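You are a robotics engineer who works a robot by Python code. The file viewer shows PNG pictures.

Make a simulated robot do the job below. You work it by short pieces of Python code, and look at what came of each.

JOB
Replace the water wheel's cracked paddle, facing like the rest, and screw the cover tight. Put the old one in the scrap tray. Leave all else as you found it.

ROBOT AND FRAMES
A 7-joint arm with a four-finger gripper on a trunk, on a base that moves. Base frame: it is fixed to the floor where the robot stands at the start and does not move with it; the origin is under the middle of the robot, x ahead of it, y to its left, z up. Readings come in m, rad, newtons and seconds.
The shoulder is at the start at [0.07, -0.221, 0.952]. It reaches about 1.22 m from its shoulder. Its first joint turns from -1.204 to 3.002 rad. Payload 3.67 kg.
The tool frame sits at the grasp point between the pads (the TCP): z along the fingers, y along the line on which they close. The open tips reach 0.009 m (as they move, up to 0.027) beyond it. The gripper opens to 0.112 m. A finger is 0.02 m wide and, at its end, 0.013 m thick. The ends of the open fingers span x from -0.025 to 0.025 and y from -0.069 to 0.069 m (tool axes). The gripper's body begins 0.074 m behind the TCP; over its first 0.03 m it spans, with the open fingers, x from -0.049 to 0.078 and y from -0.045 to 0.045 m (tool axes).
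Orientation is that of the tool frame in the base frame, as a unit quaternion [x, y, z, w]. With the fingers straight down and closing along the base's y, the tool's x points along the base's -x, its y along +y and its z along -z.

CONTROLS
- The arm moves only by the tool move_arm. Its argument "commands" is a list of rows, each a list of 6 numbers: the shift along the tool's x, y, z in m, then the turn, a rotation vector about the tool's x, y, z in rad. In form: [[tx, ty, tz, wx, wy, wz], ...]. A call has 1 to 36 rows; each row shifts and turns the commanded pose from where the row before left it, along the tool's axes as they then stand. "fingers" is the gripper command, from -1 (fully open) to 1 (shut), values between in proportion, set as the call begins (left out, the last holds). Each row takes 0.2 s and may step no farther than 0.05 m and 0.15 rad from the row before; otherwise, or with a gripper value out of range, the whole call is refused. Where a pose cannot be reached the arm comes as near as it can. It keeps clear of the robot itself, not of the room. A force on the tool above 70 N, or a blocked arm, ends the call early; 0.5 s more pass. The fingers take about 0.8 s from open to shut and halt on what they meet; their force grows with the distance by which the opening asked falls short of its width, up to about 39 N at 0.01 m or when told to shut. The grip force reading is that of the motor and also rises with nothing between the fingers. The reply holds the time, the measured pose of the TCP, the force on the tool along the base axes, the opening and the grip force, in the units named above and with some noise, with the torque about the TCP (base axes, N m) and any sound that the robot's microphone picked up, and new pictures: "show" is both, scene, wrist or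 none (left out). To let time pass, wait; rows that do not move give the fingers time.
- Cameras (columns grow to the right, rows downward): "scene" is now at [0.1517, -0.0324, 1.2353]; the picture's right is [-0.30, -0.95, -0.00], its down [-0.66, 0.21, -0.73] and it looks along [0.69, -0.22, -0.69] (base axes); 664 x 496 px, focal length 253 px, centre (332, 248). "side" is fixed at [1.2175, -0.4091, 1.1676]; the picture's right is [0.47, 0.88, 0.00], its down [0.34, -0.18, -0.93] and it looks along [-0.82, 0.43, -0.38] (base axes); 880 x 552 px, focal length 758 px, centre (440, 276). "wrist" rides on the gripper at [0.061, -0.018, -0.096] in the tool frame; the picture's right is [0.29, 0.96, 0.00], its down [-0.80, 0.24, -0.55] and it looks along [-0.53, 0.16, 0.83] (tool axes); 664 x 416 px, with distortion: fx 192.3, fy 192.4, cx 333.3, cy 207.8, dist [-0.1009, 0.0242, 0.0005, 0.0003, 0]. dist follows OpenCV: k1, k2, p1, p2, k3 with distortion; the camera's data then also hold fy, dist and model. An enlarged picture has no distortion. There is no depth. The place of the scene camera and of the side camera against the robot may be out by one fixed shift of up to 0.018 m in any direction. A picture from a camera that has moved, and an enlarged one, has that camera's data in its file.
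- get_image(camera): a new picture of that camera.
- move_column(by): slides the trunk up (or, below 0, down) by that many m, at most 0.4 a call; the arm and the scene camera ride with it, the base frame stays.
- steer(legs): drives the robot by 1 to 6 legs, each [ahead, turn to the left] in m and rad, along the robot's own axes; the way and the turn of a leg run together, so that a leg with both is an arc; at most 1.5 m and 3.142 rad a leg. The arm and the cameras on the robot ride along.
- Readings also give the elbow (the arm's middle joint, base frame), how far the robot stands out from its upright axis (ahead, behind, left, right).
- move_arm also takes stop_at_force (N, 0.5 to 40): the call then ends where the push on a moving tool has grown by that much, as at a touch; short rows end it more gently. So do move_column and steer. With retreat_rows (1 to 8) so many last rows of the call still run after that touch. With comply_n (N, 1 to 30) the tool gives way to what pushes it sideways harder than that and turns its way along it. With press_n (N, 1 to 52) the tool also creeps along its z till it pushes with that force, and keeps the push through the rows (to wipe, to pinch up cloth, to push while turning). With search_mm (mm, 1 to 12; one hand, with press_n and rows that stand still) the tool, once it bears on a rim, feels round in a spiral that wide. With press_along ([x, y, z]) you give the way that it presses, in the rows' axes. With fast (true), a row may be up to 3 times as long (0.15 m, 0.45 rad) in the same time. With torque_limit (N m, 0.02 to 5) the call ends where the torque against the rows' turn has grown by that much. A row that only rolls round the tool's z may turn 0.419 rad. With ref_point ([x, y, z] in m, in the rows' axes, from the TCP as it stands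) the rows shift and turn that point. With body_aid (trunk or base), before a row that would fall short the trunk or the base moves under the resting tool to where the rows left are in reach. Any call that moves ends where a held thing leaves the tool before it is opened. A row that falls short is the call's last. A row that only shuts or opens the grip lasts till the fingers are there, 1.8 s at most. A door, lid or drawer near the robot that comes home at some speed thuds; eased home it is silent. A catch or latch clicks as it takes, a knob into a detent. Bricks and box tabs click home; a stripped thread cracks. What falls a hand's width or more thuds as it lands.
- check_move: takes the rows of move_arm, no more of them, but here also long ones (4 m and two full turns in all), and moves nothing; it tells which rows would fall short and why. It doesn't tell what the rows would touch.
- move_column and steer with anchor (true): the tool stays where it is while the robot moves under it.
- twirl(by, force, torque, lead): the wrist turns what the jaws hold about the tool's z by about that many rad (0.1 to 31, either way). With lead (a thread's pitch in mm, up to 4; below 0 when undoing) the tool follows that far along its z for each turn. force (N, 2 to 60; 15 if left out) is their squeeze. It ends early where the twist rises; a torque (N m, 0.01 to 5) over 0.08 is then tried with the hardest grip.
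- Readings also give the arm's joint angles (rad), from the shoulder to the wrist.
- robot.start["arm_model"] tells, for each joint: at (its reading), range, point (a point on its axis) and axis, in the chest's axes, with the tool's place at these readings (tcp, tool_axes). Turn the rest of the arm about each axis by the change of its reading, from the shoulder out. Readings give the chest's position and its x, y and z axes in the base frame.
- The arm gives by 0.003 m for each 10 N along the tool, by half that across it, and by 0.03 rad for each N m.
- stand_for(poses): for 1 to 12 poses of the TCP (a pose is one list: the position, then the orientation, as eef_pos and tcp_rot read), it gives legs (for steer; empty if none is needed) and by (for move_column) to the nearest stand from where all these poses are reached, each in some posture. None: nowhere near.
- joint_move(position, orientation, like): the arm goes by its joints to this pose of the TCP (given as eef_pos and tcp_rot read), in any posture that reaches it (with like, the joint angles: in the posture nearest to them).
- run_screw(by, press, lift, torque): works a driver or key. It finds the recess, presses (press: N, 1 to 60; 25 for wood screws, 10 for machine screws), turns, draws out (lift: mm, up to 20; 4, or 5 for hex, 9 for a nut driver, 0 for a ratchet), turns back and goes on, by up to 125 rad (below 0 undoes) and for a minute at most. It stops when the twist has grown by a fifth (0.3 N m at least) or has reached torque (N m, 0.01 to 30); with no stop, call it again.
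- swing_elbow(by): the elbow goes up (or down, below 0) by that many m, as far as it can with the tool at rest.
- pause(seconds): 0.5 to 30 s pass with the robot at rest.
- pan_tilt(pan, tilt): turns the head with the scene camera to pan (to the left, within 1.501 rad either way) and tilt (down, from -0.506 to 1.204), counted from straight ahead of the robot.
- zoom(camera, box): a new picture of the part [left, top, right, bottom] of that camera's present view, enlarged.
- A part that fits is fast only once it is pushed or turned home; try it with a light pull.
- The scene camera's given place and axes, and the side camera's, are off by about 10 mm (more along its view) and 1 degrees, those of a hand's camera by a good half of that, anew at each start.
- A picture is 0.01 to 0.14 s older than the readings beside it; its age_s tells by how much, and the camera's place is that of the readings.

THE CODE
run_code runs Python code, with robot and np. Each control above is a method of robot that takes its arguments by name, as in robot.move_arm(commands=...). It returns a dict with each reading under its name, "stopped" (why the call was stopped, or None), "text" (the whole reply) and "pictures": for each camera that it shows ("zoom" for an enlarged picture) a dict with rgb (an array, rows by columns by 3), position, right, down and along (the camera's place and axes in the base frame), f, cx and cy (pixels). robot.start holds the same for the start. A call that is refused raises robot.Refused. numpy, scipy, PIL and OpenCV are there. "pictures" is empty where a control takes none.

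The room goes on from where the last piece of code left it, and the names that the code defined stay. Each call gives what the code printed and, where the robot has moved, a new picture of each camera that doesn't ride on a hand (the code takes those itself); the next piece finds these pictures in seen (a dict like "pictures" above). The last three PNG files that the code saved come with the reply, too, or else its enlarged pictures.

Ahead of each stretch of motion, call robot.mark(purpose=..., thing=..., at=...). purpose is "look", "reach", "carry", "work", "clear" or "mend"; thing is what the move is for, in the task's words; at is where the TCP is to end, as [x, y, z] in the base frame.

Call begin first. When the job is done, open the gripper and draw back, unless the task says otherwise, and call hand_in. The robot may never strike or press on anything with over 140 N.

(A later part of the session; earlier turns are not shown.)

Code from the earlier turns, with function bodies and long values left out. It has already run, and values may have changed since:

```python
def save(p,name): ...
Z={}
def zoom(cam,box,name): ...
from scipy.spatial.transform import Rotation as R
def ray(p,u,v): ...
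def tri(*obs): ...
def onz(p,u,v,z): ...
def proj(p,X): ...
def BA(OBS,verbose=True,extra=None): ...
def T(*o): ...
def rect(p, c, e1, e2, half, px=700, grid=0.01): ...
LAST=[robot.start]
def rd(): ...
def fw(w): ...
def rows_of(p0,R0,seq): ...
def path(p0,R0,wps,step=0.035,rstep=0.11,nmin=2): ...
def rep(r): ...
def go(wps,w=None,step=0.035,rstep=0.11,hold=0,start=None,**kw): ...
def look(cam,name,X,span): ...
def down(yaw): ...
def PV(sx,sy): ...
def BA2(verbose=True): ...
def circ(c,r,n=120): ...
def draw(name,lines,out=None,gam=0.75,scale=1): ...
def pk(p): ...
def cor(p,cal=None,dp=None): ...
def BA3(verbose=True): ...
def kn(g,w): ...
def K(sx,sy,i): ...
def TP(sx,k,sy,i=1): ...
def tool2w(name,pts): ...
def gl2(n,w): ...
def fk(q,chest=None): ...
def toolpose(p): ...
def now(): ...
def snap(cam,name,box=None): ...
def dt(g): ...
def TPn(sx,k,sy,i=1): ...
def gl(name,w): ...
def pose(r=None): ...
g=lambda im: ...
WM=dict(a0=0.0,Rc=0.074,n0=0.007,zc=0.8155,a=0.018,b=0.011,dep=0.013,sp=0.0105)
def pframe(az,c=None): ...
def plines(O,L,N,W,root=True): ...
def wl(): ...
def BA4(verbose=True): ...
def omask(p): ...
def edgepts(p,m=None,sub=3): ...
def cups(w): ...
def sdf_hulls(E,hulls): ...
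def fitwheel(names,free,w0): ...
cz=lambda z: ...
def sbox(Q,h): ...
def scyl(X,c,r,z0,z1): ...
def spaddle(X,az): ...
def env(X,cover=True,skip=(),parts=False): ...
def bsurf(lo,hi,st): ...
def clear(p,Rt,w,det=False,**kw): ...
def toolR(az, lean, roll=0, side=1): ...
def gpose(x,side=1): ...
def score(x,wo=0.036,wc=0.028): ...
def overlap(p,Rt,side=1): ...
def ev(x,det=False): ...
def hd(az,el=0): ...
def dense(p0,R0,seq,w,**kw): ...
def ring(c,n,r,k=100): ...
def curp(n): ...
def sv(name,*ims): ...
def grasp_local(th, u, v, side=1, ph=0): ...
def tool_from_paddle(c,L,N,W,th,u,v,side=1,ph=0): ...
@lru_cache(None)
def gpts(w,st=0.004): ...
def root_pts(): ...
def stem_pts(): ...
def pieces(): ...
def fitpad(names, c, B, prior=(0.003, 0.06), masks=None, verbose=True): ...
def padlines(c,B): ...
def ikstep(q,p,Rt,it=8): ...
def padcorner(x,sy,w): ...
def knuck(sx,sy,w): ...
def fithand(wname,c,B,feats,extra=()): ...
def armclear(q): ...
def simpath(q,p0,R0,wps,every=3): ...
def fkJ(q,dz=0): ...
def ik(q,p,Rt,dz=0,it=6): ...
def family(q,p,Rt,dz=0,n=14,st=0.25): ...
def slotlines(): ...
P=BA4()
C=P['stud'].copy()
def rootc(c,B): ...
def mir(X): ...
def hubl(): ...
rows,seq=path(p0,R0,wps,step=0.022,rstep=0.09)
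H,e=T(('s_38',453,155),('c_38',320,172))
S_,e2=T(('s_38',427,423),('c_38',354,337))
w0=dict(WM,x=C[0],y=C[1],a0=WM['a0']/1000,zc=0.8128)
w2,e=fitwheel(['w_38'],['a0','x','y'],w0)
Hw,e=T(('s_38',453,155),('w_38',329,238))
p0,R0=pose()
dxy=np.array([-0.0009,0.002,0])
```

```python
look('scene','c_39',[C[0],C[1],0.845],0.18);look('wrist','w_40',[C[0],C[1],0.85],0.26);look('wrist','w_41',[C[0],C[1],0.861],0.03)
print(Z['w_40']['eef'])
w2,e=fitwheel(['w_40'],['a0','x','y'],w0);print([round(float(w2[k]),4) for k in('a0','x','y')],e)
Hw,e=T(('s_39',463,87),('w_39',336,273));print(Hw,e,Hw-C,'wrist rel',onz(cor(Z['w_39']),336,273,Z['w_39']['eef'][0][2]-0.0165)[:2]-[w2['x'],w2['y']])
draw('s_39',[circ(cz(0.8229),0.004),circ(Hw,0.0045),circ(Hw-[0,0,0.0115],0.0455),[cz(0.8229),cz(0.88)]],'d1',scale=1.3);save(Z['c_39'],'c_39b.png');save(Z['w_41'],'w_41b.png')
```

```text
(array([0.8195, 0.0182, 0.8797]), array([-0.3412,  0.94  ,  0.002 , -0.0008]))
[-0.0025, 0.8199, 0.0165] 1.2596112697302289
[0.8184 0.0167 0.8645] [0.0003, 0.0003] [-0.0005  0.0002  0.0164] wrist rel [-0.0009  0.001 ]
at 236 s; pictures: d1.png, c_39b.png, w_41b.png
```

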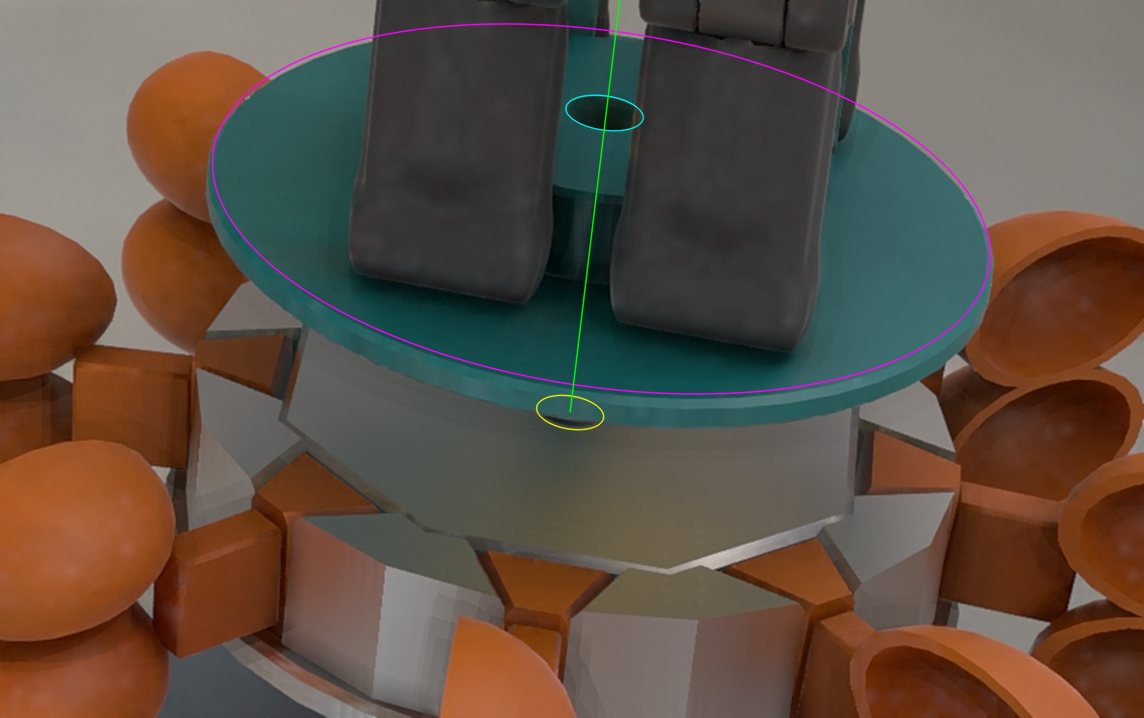

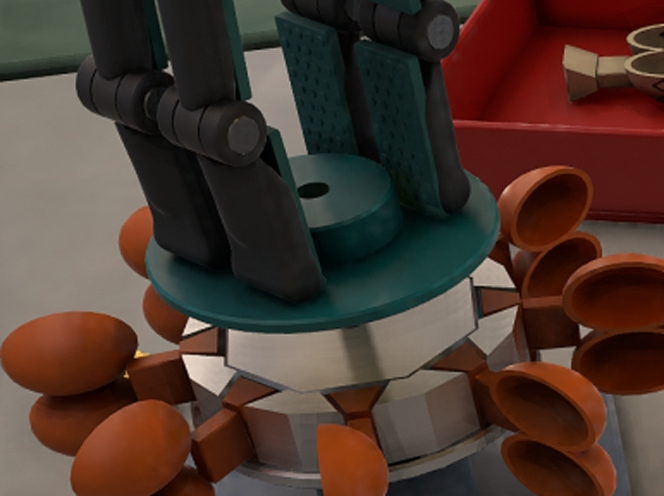

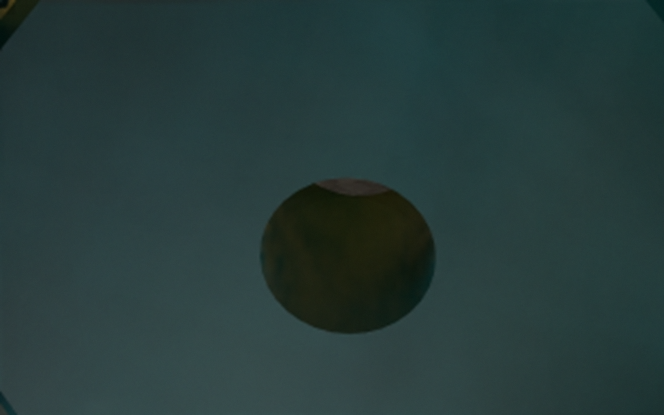

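```python
robot.mark(purpose='work',thing='cover',at=[C[0],C[1],0.8555])
rep(robot.move_arm(commands=[[0.]*6]*3,press_n=8,search_mm=2))
look('wrist','w_42',[C[0],C[1],0.84],0.13);look('side','s_42',[C[0],C[1],0.83],0.14);
```

```text
t 238.1 pos [0.8178, 0.0176, 0.8715] rot [-0.341, 0.94, 0.0, 0.005] F [1.2, -0.1, -1.0] M [0.03, -0.03, 0.0] w 0.0401 gf 19.4 
 q [1.716, 0.387, 1.646, 1.452, 1.682, 1.709, -2.761] elbow [0.5605, -0.3856, 1.0179] stopped stopped in row 3: it sank and bears again, or is held from two sides; the commanded pose is now the measured one
  > mean force: [2.35, 0.0, 3.92]
  > joints allow a turn about the tool's z of: [5.76, -0.175]
  > the tool went since the first touch: [0.0004, -0.0007, -0.0093]
  > stopped in row 3: it sank and bears again, or is held from two sides; the commanded pose is now the measured one
at 238 s; pictures: scene, side, w_42.png, s_42.png
```

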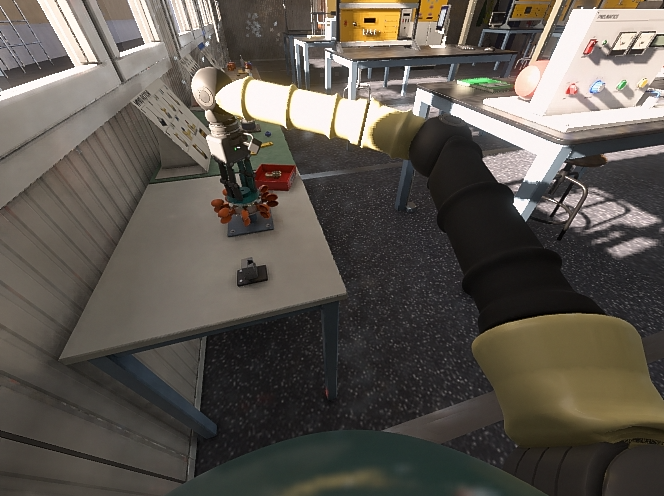

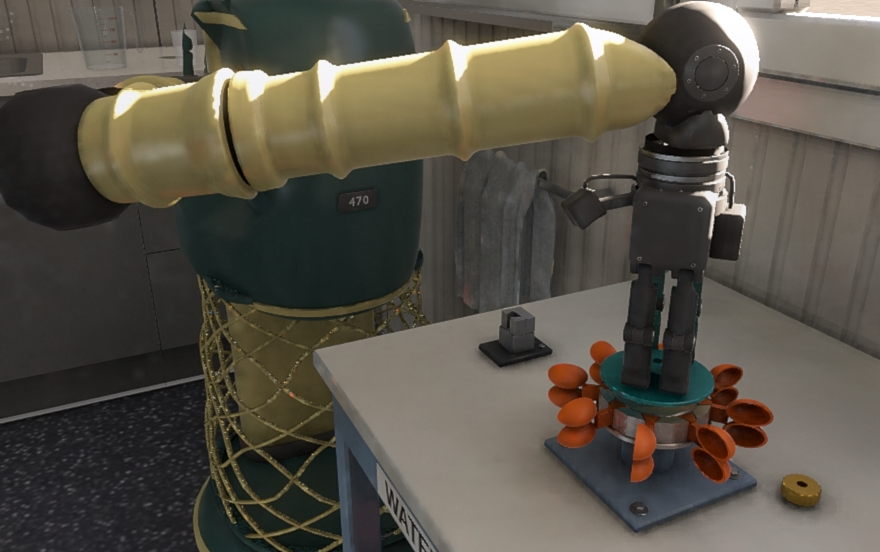

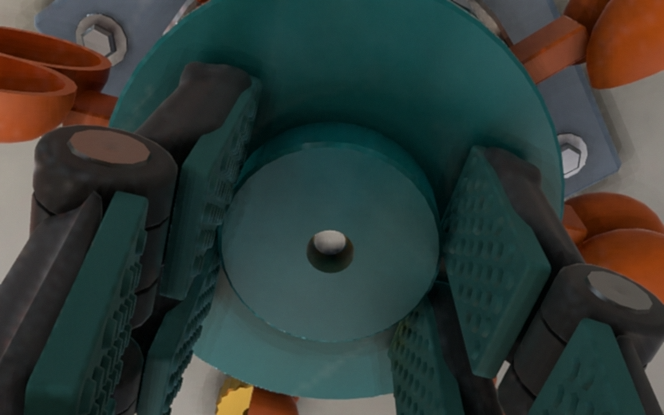

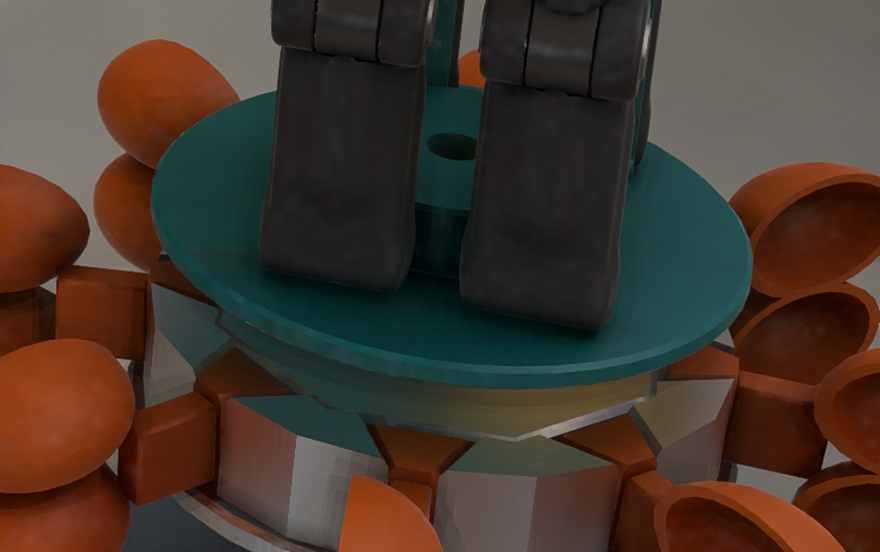

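```python
look('wrist','w_43',[C[0],C[1],0.85],0.26);look('wrist','w_44',[C[0],C[1],0.853],0.03)
w2,e=fitwheel(['w_43'],['a0','x','y'],w0);print([round(float(w2[k]),4) for k in('a0','x','y')],e)
Hw,e=T(('s_42',454,146),('w_42',330,252));print(Hw,e,Hw-C)
cc=cor(Z['w_42']);zt_=Z['w_42']['eef'][0][2]-0.0165
hh=onz(cc,330,252,zt_);print('wrist rel',hh[:2]-[w2['x'],w2['y']])
st=np.array([hh[0],hh[1],0.8481+zt_-Hw[2]])
draw('w_44',[circ(hh,0.0045),circ(st,0.003),circ(st-[0,0,0.001],0.004)],'d1',scale=1.5);
```

```text
[-0.0024, 0.8206, 0.0168] 0.881600423179691
[0.8193 0.0159 0.8548] [0.0006, 0.0006] [ 0.0004 -0.0006  0.0067]
wrist rel [-0.0008 -0.0003]
at 238 s; pictures: w_43.png, w_44.png, d1.png
```

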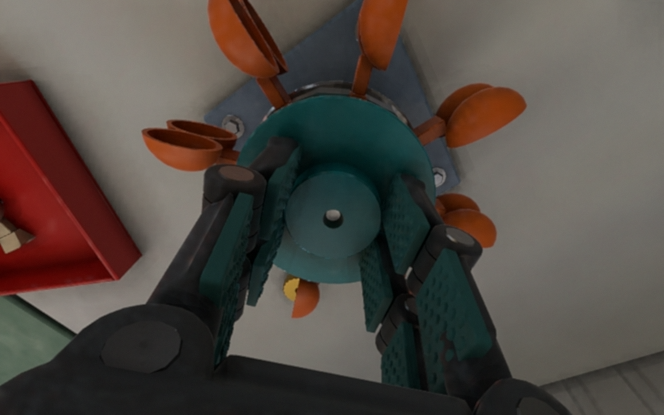

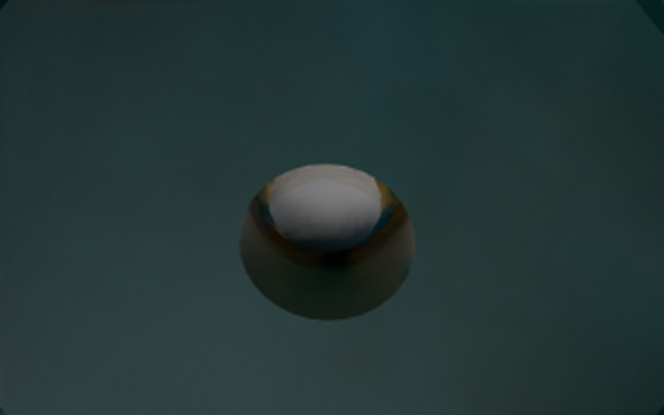

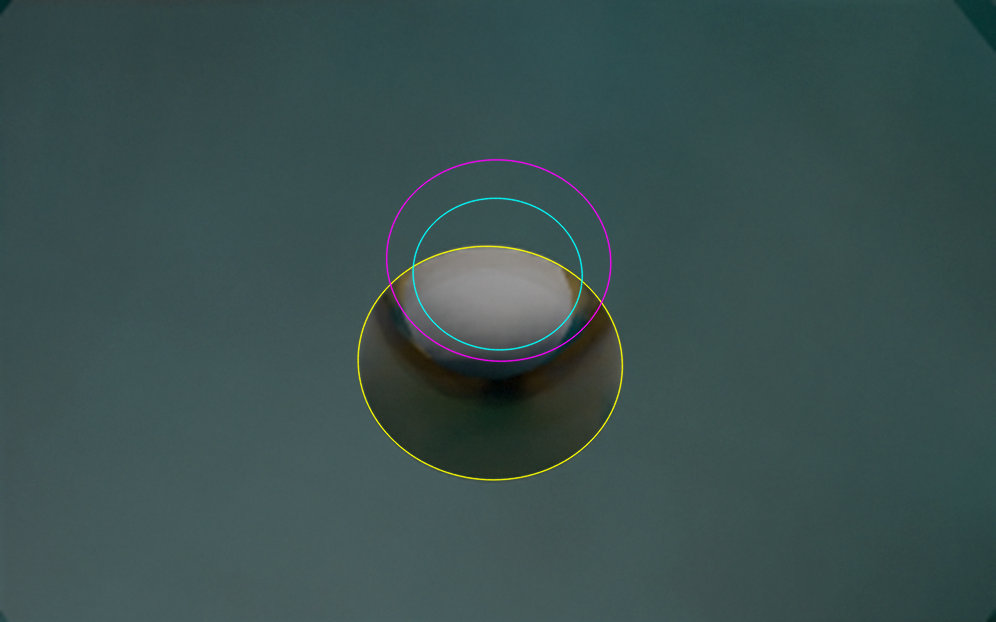

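```python
p0,R0=pose();dxy=hd(20)*0.0007
robot.mark(purpose='work',thing='cover',at=[C[0],C[1],0.8555])
go([(p0+dxy-[0,0,0.0005],down(40)),(p0+dxy-[0,0,0.0195],down(40))],start=(p0,R0),step=0.002,stop_at_force=8)
look('wrist','w_45',[C[0],C[1],0.84],0.13);look('side','s_45',[C[0],C[1],0.83],0.14);
```

```text
t 241.2 pos [0.8185, 0.0172, 0.8558] rot [-0.342, 0.94, -0.001, 0.002] F [-0.2, 0.3, 0.8] M [-0.02, 0.0, 0.02] w 0.0401 gf 19.4 
 q [1.703, 0.386, 1.634, 1.452, 1.677, 1.696, -2.763] elbow [0.5586, -0.3834, 1.014] stopped stopped in row 11: the force on the tool changed by as much as was asked; the commanded pose now lies on the row's line, as far along as the tool got
  > joints allow a turn about the tool's z of: [5.76, -0.175]
  > stopped in row 11: the force on the tool changed by as much as was asked; the commanded pose now lies on the row's line, as far along as the tool got
at 241 s; pictures: scene, side, w_45.png, s_45.png
```

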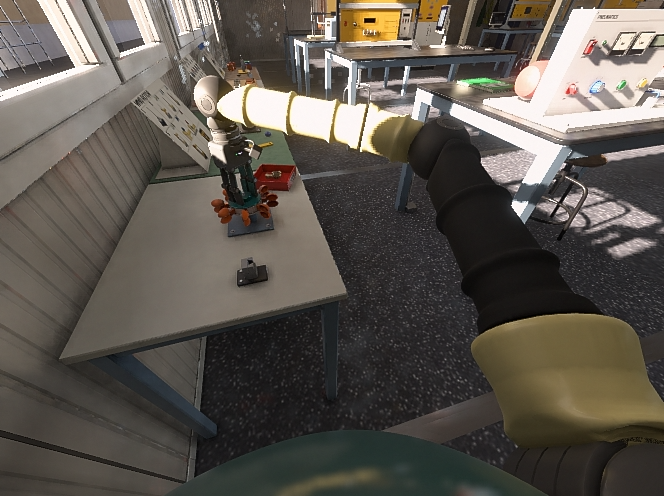

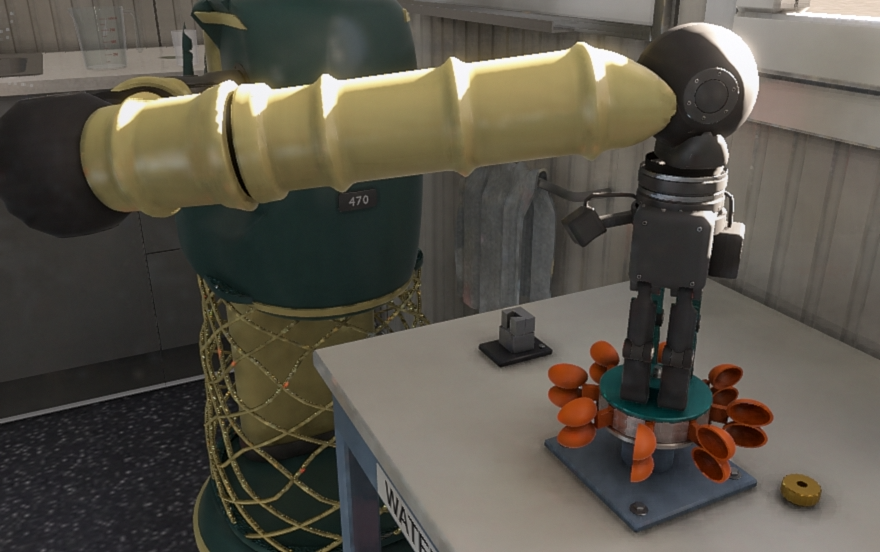

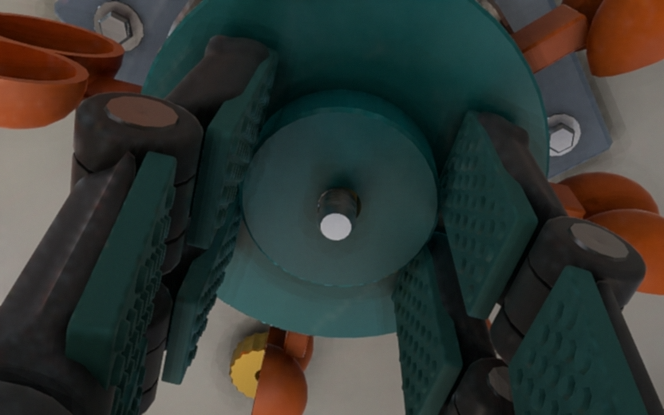

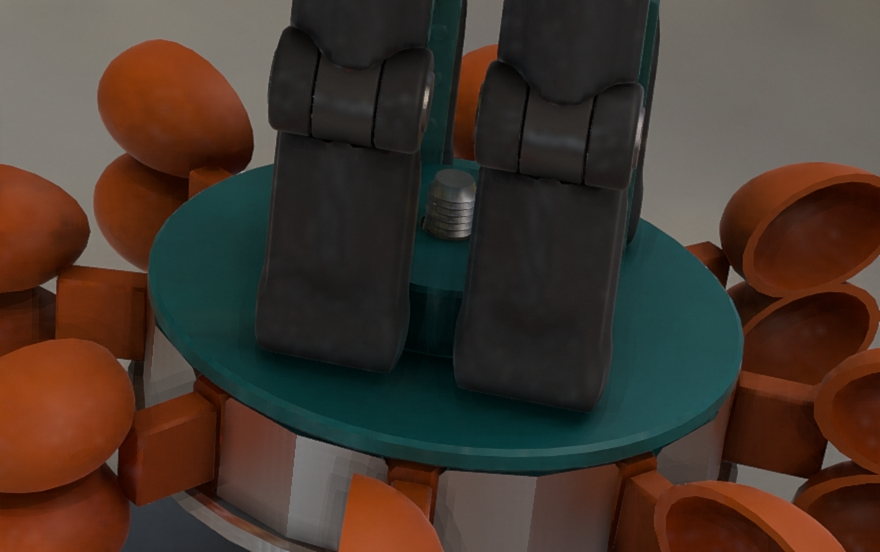

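```python
NT=onz(cor(Z['s_15']),464,265,0.7657);print(NT)
p0,R0=pose();Rn=down(28)
wps=[(p0+[0,0,0.03],down(39)),([0.87,0.06,0.895],down(34)),([NT[0]+0.003,NT[1]+0.003,0.865],down(29)),([NT[0],NT[1],0.812],Rn)]
rows,seq=path(p0,R0,wps,step=0.022);dd=dense(p0,R0,seq,0.052);print(dd,clear(np.array([NT[0],NT[1],0.7792]),Rn,0.044,True))
q=np.array(LAST[0]['joint angles'])
for p_,r_ in seq:q=ik(q,p_,r_,0,3)
print(q.round(2),armclear(q));ck=robot.check_move(commands=rows+[[0,0,0.033,0,0,0]])['text'];print(ck)
if ck.startswith('every') and min(dd[2:])>5:
    robot.mark(purpose='clear',thing='cover',at=wps[0][0].tolist())
    rep(robot.move_arm(commands=[[0.]*6]+rows[:2],fingers=fw(0.052)))
    robot.mark(purpose='reach',thing='cover nut',at=[NT[0],NT[1],0.7792])
    rep(robot.move_arm(commands=rows[2:]+[[0.]*6],fingers=fw(0.044)))
    look('wrist','w_46',NT,0.10);look('side','s_46',NT+[0,0,0.012],0.13)
```

```text
[0.9143 0.0945 0.7657]
[3, 6, 20, 25, 30, 34, 27, 22, 20, 19, 19] [(2.5, 'table'), (12.7, 'pad1'), (18.5, 'plate'), (25.0, 'bolt0.8700.065'), (26.5, 'pad0')]
[ 1.66  0.14  1.59  1.04  1.63  1.64 -2.73] ([0.589, -0.256, 0.992], [(121, 'stud'), (132, 'pad6')])
every row is in reach
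t 242.4 pos [0.8188, 0.0181, 0.8842] rot [-0.339, 0.941, 0.0, 0.001] F [0.9, -0.7, -0.9] M [0.01, -0.02, -0.04] w 0.0525 gf 0.2 
 q [1.735, 0.379, 1.644, 1.435, 1.703, 1.721, -2.758] elbow [0.5607, -0.3795, 1.0278] stopped None
  > joints allow a turn about the tool's z of: [6.283, -0.175]
t 244.8 pos [0.9148, 0.0952, 0.814] rot [-0.241, 0.97, 0.001, -0.001] F [-0.4, -0.9, 0.4] M [-0.07, -0.02, 0.02] w 0.0443 gf 0.1 
 q [1.677, 0.138, 1.571, 1.033, 1.653, 1.637, -2.731] elbow [0.5878, -0.2553, 1.0009] stopped None
  > joints allow a turn about the tool's z of: [5.76, -0.175]
at 245 s; pictures: scene, side, w_46.png, s_46.png
```

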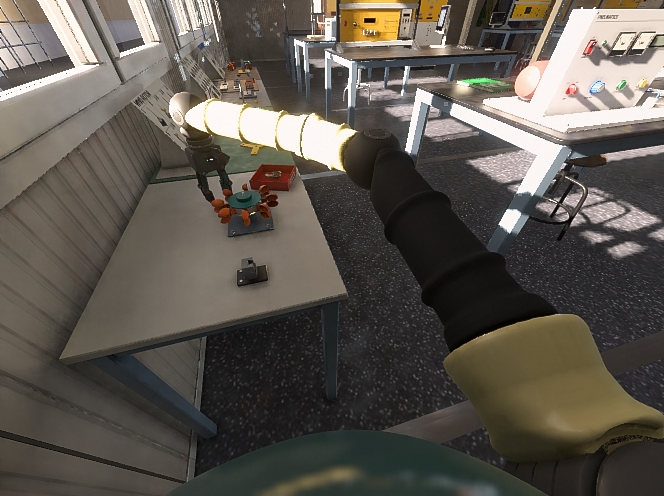

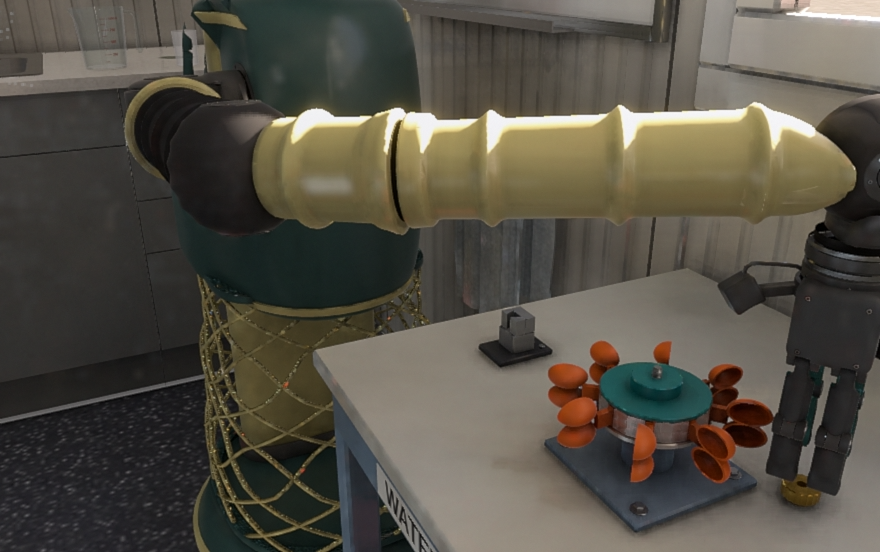

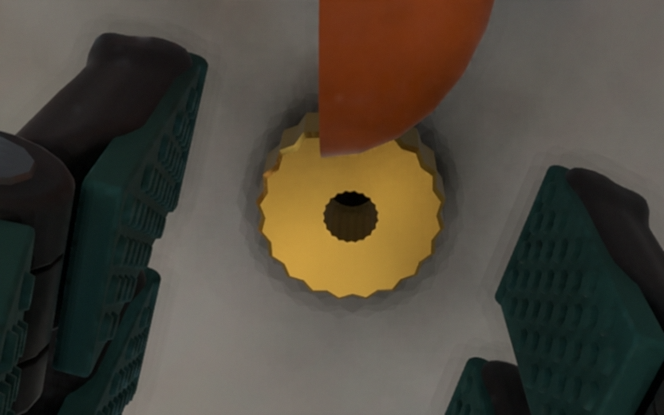

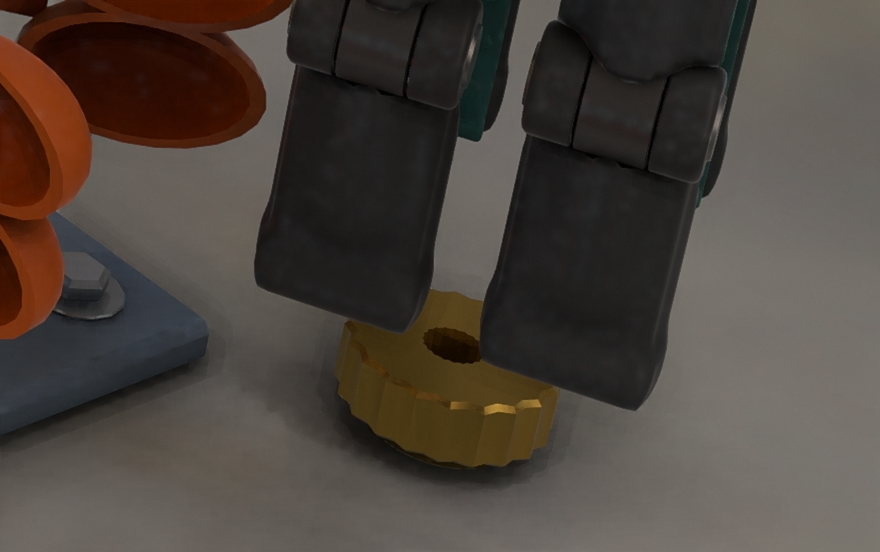

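```python
X,e=T(('w_46',351,216),('s_46',455,345));cur=Z['w_46']['eef'][0];print(X,e,cur,pose()[0])
Xw=onz(cor(Z['w_46']),351,216,X[2]);R0=pose()[1]
tg=np.array([Xw[0],Xw[1],X[2]-0.0135+0.0272]);print(tg)
robot.mark(purpose='reach',thing='cover nut',at=tg.tolist())
go([(tg+[0,0,0.015],Rn),(tg,Rn)],start=(cur,R0),step=0.008,stop_at_force=4)
rep(robot.move_arm(commands=[[0.]*6]*2,fingers=fw(0.0235)))
look('wrist','w_47',X,0.10);look('side','s_47',X+[0,0,0.005],0.12);
```

```text
[0.9131 0.0968 0.7641] [0.0, 0.0] [0.9151 0.0948 0.8139] [0.9149 0.095  0.8139]
[0.9131 0.0968 0.7778]
t 247.2 pos [0.9136, 0.0966, 0.7768] rot [-0.241, 0.97, 0.001, -0.001] F [0.3, -0.4, 0.5] M [0.01, 0.03, 0.01] w 0.0443 gf 0.1 
 q [1.644, 0.141, 1.552, 1.049, 1.637, 1.599, -2.724] elbow [0.5903, -0.2601, 0.9818] stopped stopped in row 6: the force on the tool changed by as much as was asked; the commanded pose now lies on the row's line, as far along as the tool got
  > joints allow a turn about the tool's z of: [5.76, -0.175]
  > stopped in row 6: the force on the tool changed by as much as was asked; the commanded pose now lies on the row's line, as far along as the tool got
t 248.2 pos [0.9139, 0.0963, 0.7773] rot [-0.241, 0.97, 0.001, -0.001] F [0.6, 0.5, 1.0] M [-0.02, -0.01, 0.0] w 0.0273 gf 10.9 
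 q [1.644, 0.141, 1.552, 1.047, 1.637, 1.6, -2.724] elbow [0.5899, -0.2607, 0.9829] stopped None
  > mean force: [-0.02, -0.13, 1.72]
  > joints allow a turn about the tool's z of: [5.76, -0.175]
at 248 s; pictures: scene, side, w_47.png, s_47.png
```

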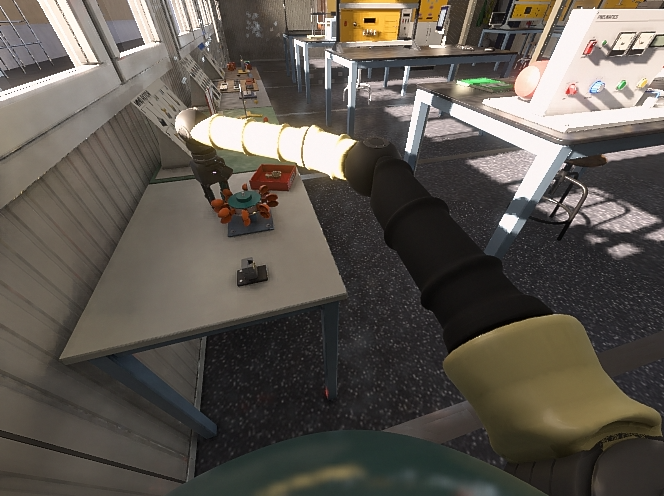

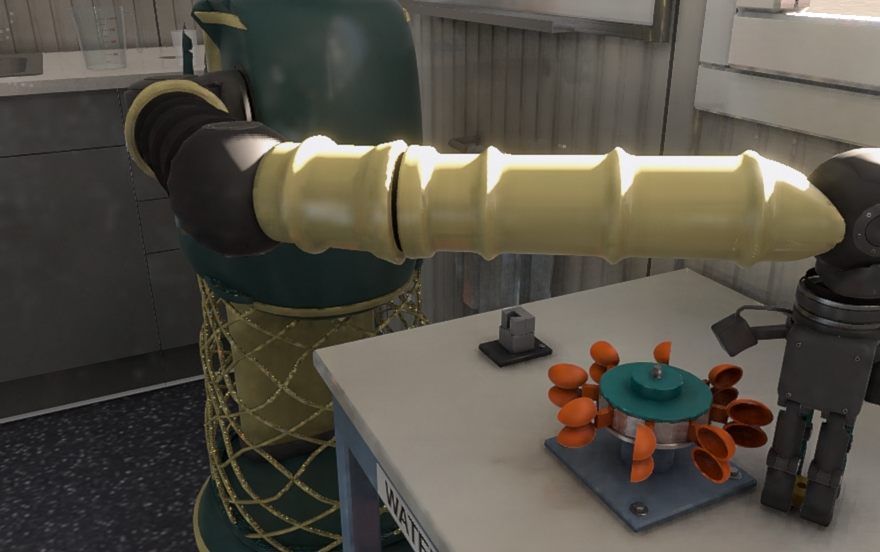

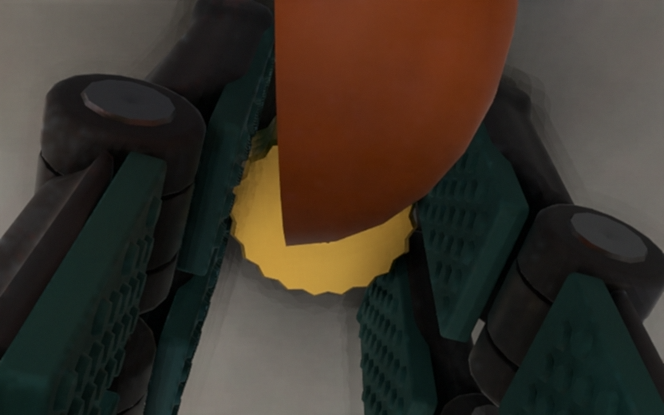

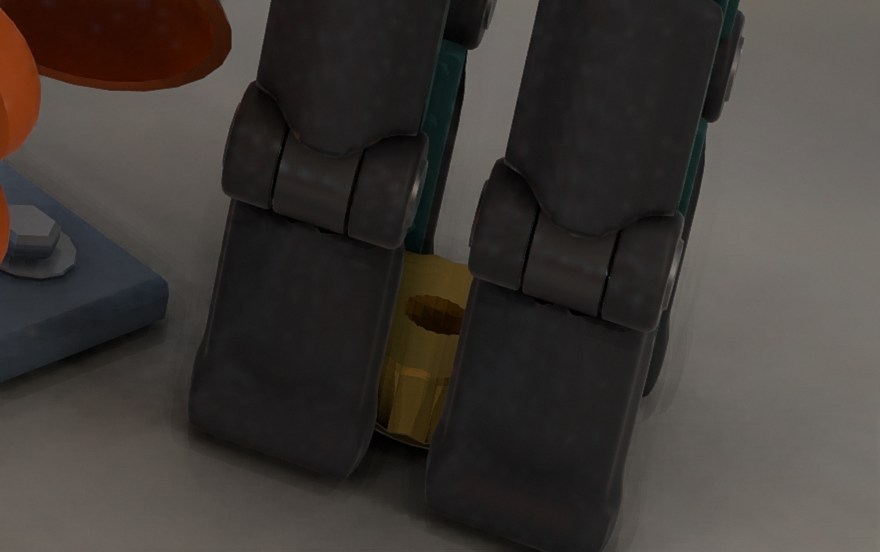

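```python
p0,R0=pose();Rw=down(35)
wps=[(p0+[0.001,0.001,0.06],down(28)),(p0+[-0.012,-0.010,0.103],down(29)),([0.85,0.043,0.89],down(33)),([C[0],C[1],0.8815],Rw)]
rows,seq=path(p0,R0,wps,step=0.016);dd=dense(p0,R0,seq,0.027);print(dd,len(rows))
assert min(dd[1:])>4
robot.mark(purpose='carry',thing='cover nut',at=[C[0],C[1],0.8755])
rep(robot.move_arm(commands=rows+[[0.]*6]))
look('wrist','w_48',[C[0],C[1],0.855],0.12);look('side','s_48',[C[0],C[1],0.85],0.10);look('scene','c_48',[C[0],C[1],0.85],0.14);
```

```text
[2, 8, 8, 8, 8, 7, 11, 19, 23, 26, 24, 16, 13, 11, 11] 15
t 251.5 pos [0.818, 0.0159, 0.8818] rot [-0.302, 0.953, 0.0, -0.001] F [-0.2, -1.1, -0.6] M [-0.01, 0.03, -0.01] w 0.0273 gf 10.9 
 q [1.759, 0.384, 1.602, 1.44, 1.73, 1.695, -2.686] elbow [0.5555, -0.3831, 1.04] stopped None
  > joints allow a turn about the tool's z of: [5.76, -0.175]
at 252 s; pictures: scene, side, w_48.png, s_48.png, c_48.png
```

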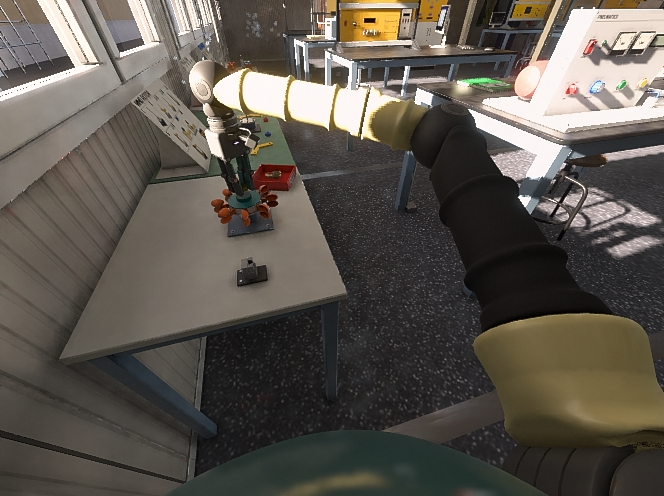

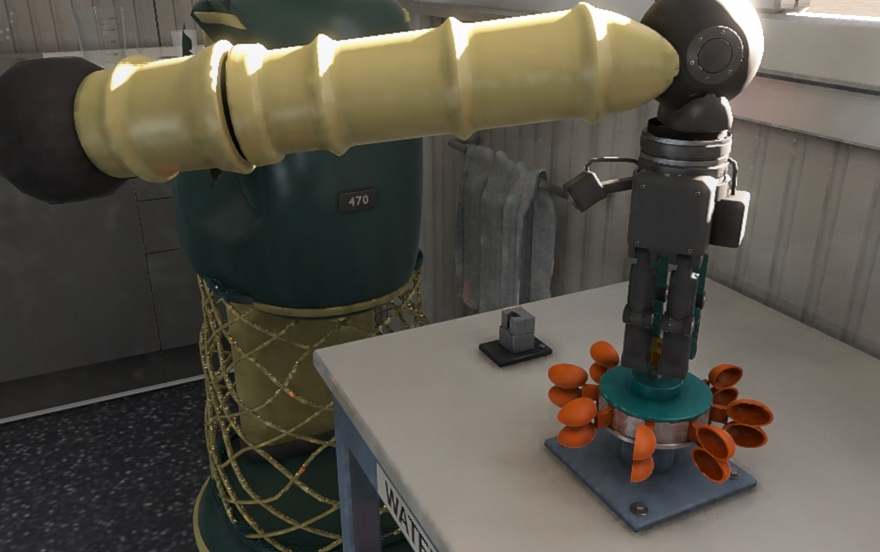

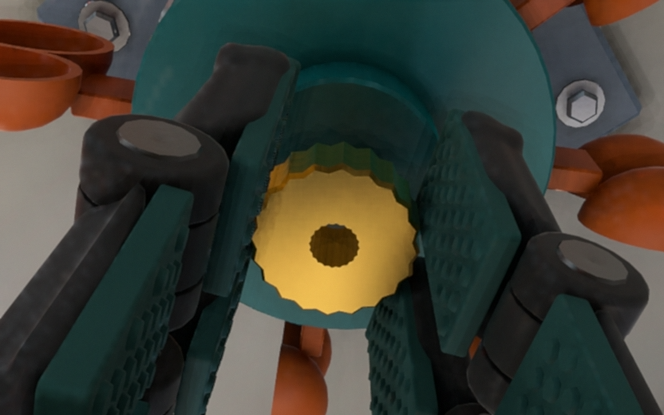

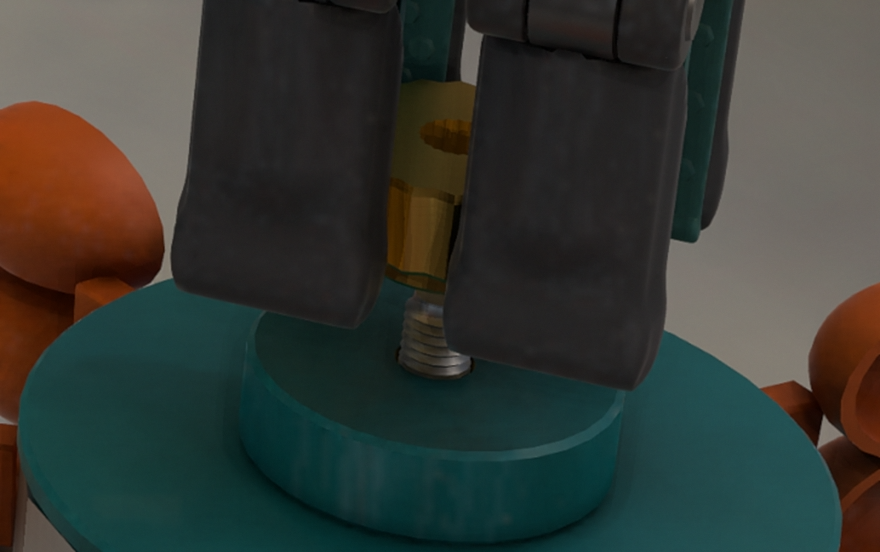

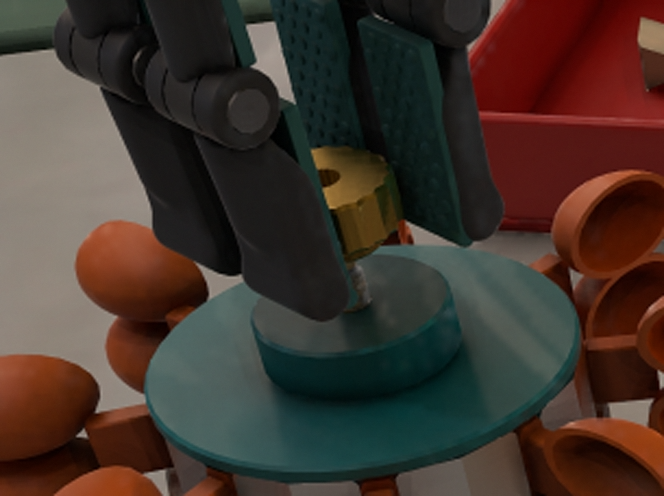

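```python
look('wrist','w_49',[C[0],C[1],0.85],0.26)
w2,e=fitwheel(['w_49'],['a0','x','y'],w0);print([round(float(w2[k]),4) for k in('a0','x','y')],e)
H,e=T(('s_48',455.5,136),('c_48',321,178));S_,e2=T(('s_48',435,357),('c_48',353,302));print(H,e,S_,e2,'H-S',H-S_,'H-C',H-C)
Hw,e=T(('s_48',455.5,136),('w_48',333.5,245));print(Hw,e,Hw-C)
hh=onz(cor(Z['w_48']),333.5,245,Z['w_48']['eef'][0][2]-0.0127);print('wrist rel',hh[:2]-[w2['x'],w2['y']],'in hand',R.from_quat(Z['w_48']['eef'][1]).inv().apply(hh-Z['w_48']['eef'][0]))
l=[circ(cz(0.839),0.0045),circ(cz(0.839),0.0205),circ(Hw,0.004),circ(Hw,0.0145),[cz(0.839),cz(0.88)]]
sv('d1',draw('s_48',l),draw('c_48',l,scale=1.113));draw('w_48',l+[circ(cz(0.8275),0.0455),[P['boltA']],[P['boltB']]],'d2',scale=1.5);
```

```text
[-0.0024, 0.8184, 0.0165] 0.9987049724348935
[0.8186 0.0161 0.8687] [0.0002, 0.0002] [0.8184 0.0169 0.8394] [0.0003, 0.0003] H-S [ 0.0002 -0.0007  0.0293] H-C [-0.0003 -0.0004  0.0206]
[0.8182 0.0162 0.8683] [0.0002, 0.0002] [-0.0007 -0.0003  0.0202]
wrist rel [-0.0007 -0.0008] in hand [ 0.0005 -0.0002  0.0127]
at 252 s; pictures: w_49.png, d1.png, d2.png
```

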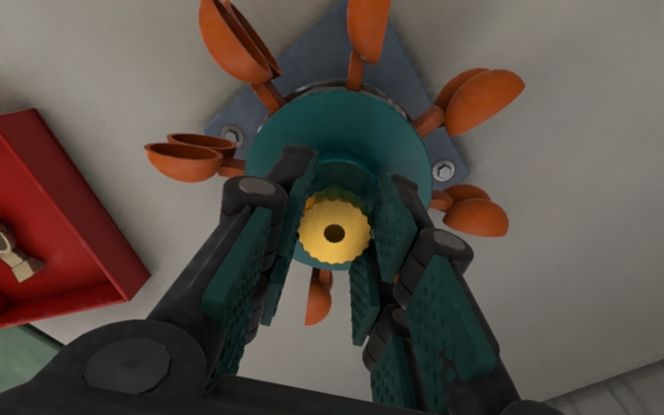

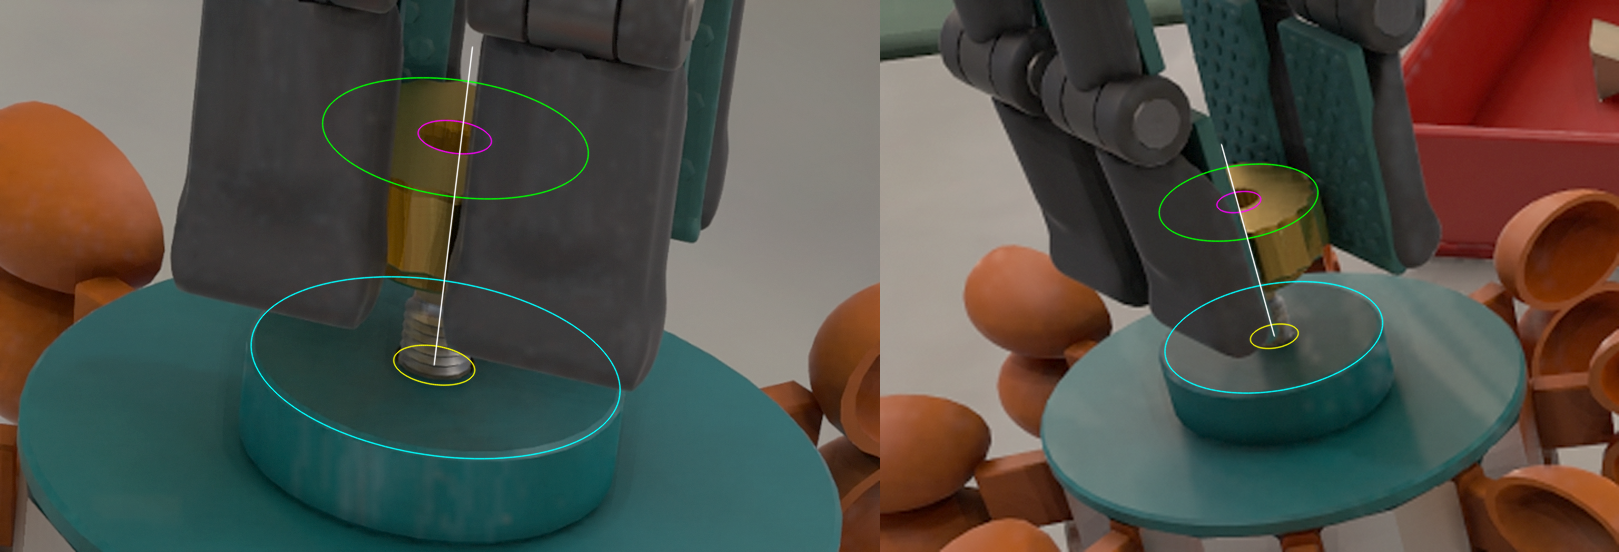

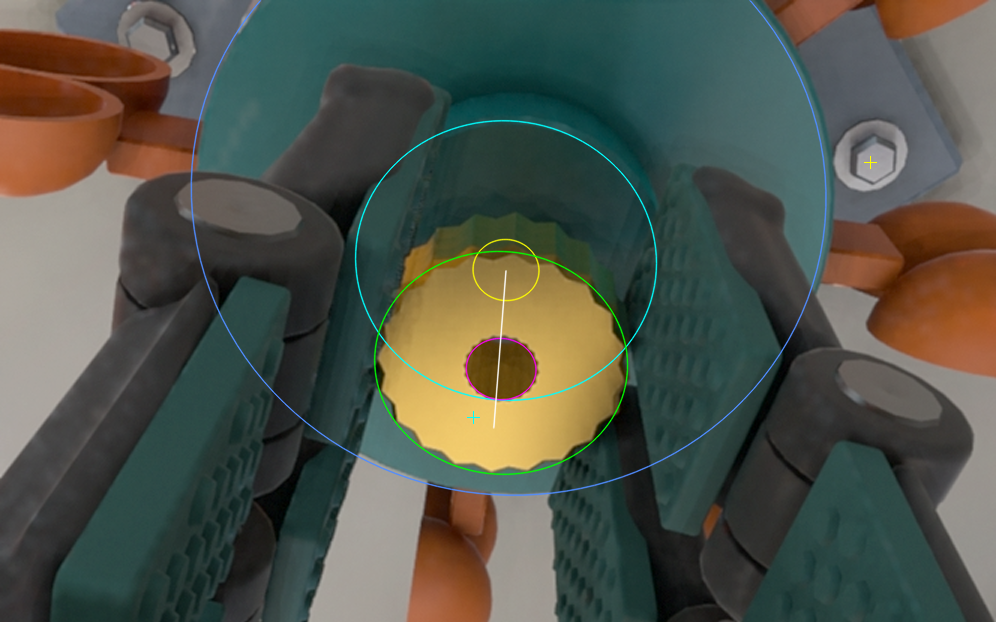

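```python
p0,R0=pose();dxy=np.array([0.0003,0.0006,0])
robot.mark(purpose='carry',thing='cover nut',at=[C[0],C[1],0.874])
go([(p0+dxy-[0,0,0.002],R0),(p0+dxy-[0,0,0.011],R0)],start=(p0,R0),step=0.0015,stop_at_force=3)
look('wrist','w_50',[C[0],C[1],0.855],0.12);look('side','s_50',[C[0],C[1],0.85],0.10)
print(T(('s_50',449,185),('w_50',333.5,230)))
```

```text
t 253.4 pos [0.8175, 0.018, 0.8766] rot [-0.301, 0.954, -0.001, -0.001] F [-0.6, -0.2, 1.3] M [0.01, 0.0, -0.03] w 0.0273 gf 10.5 
 q [1.756, 0.384, 1.599, 1.443, 1.728, 1.691, -2.683] elbow [0.5567, -0.3819, 1.0387] stopped stopped in row 7: the force on the tool changed by as much as was asked; the commanded pose now lies on the row's line, as far along as the tool got
  > joints allow a turn about the tool's z of: [6.109, -0.175]
  > stopped in row 7: the force on the tool changed by as much as was asked; the commanded pose now lies on the row's line, as far along as the tool got
(array([0.8188, 0.0158, 0.8626]), [0.0001, 0.0001])
at 253 s; pictures: scene, side, w_50.png, s_50.png
```

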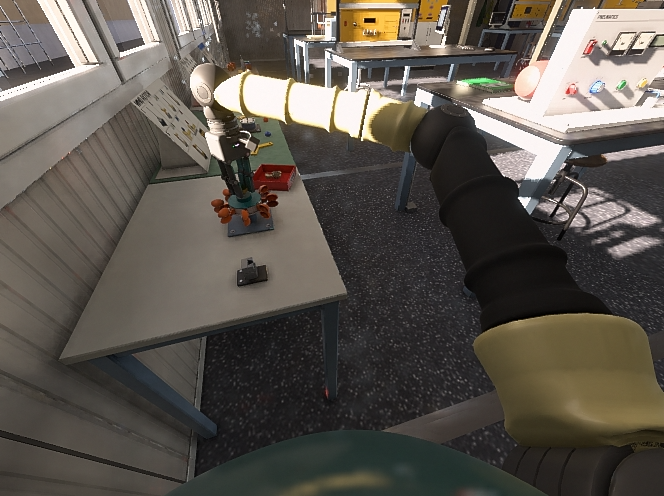

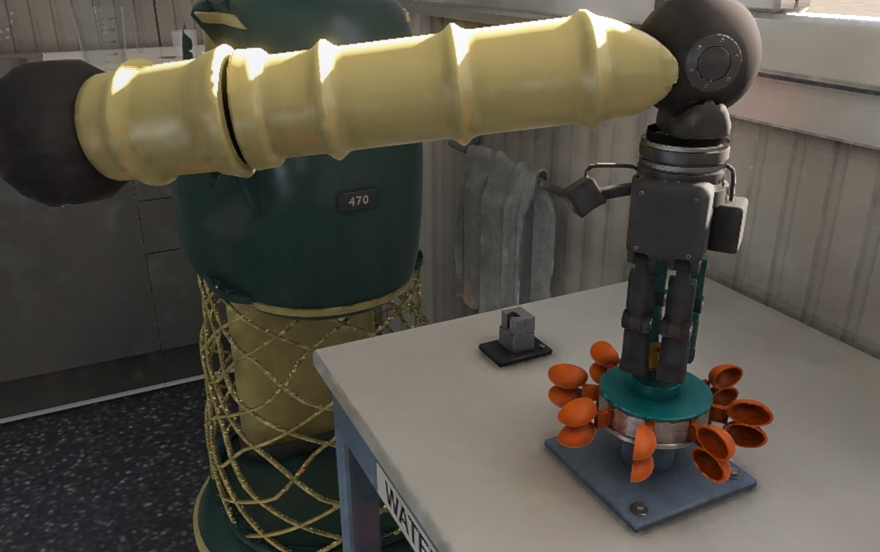

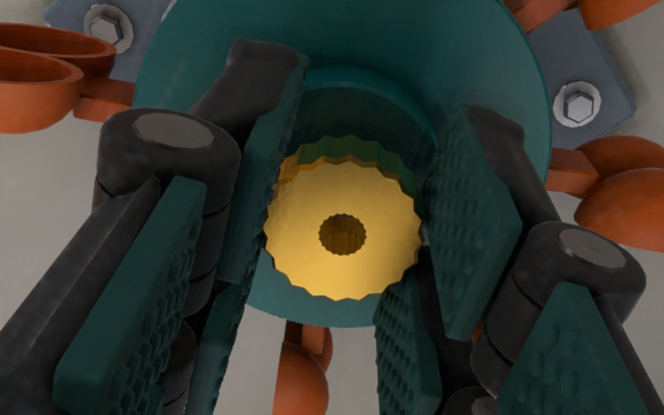

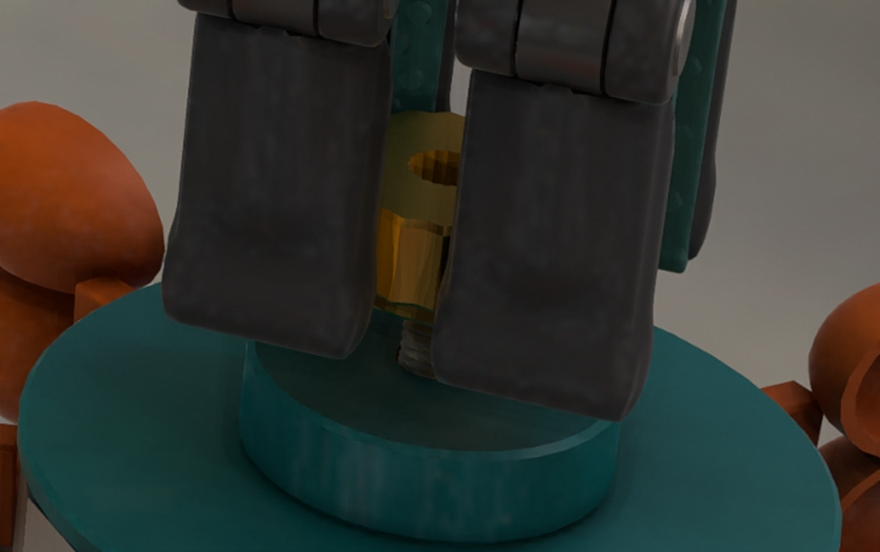

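```python
look('wrist','w_51',[C[0],C[1],0.85],0.26);look('scene','c_50',[C[0],C[1],0.85],0.14)
w2,e=fitwheel(['w_51'],['a0','x','y'],w0);print([round(float(w2[k]),4) for k in('a0','x','y')],e)
Hw,e=T(('s_50',443.5,167),('w_50',342,234));print(Hw,e,Hw-C)
hh=onz(cor(Z['w_50']),342,234,Z['w_50']['eef'][0][2]-0.0127);print('wrist rel',hh[:2]-[w2['x'],w2['y']],'in hand',R.from_quat(Z['w_50']['eef'][1]).inv().apply(hh-Z['w_50']['eef'][0]))
l=[circ(cz(0.839),0.0045),circ(cz(0.839),0.0205),circ(Hw,0.004),circ(Hw,0.0145),[cz(0.839),cz(0.88)]]
sv('d1',draw('s_50',l),draw('c_50',l,scale=1.113))
```

```text
[-0.0024, 0.8201, 0.0168] 1.1312671462764712
[0.8174 0.0164 0.8642] [0.0004, 0.0004] [-0.0015 -0.0001  0.0161]
wrist rel [-0.0023  0.0002] in hand [ 0.0005 -0.0001  0.0127]
at 253 s; pictures: w_51.png, c_50.png, d1.png
```

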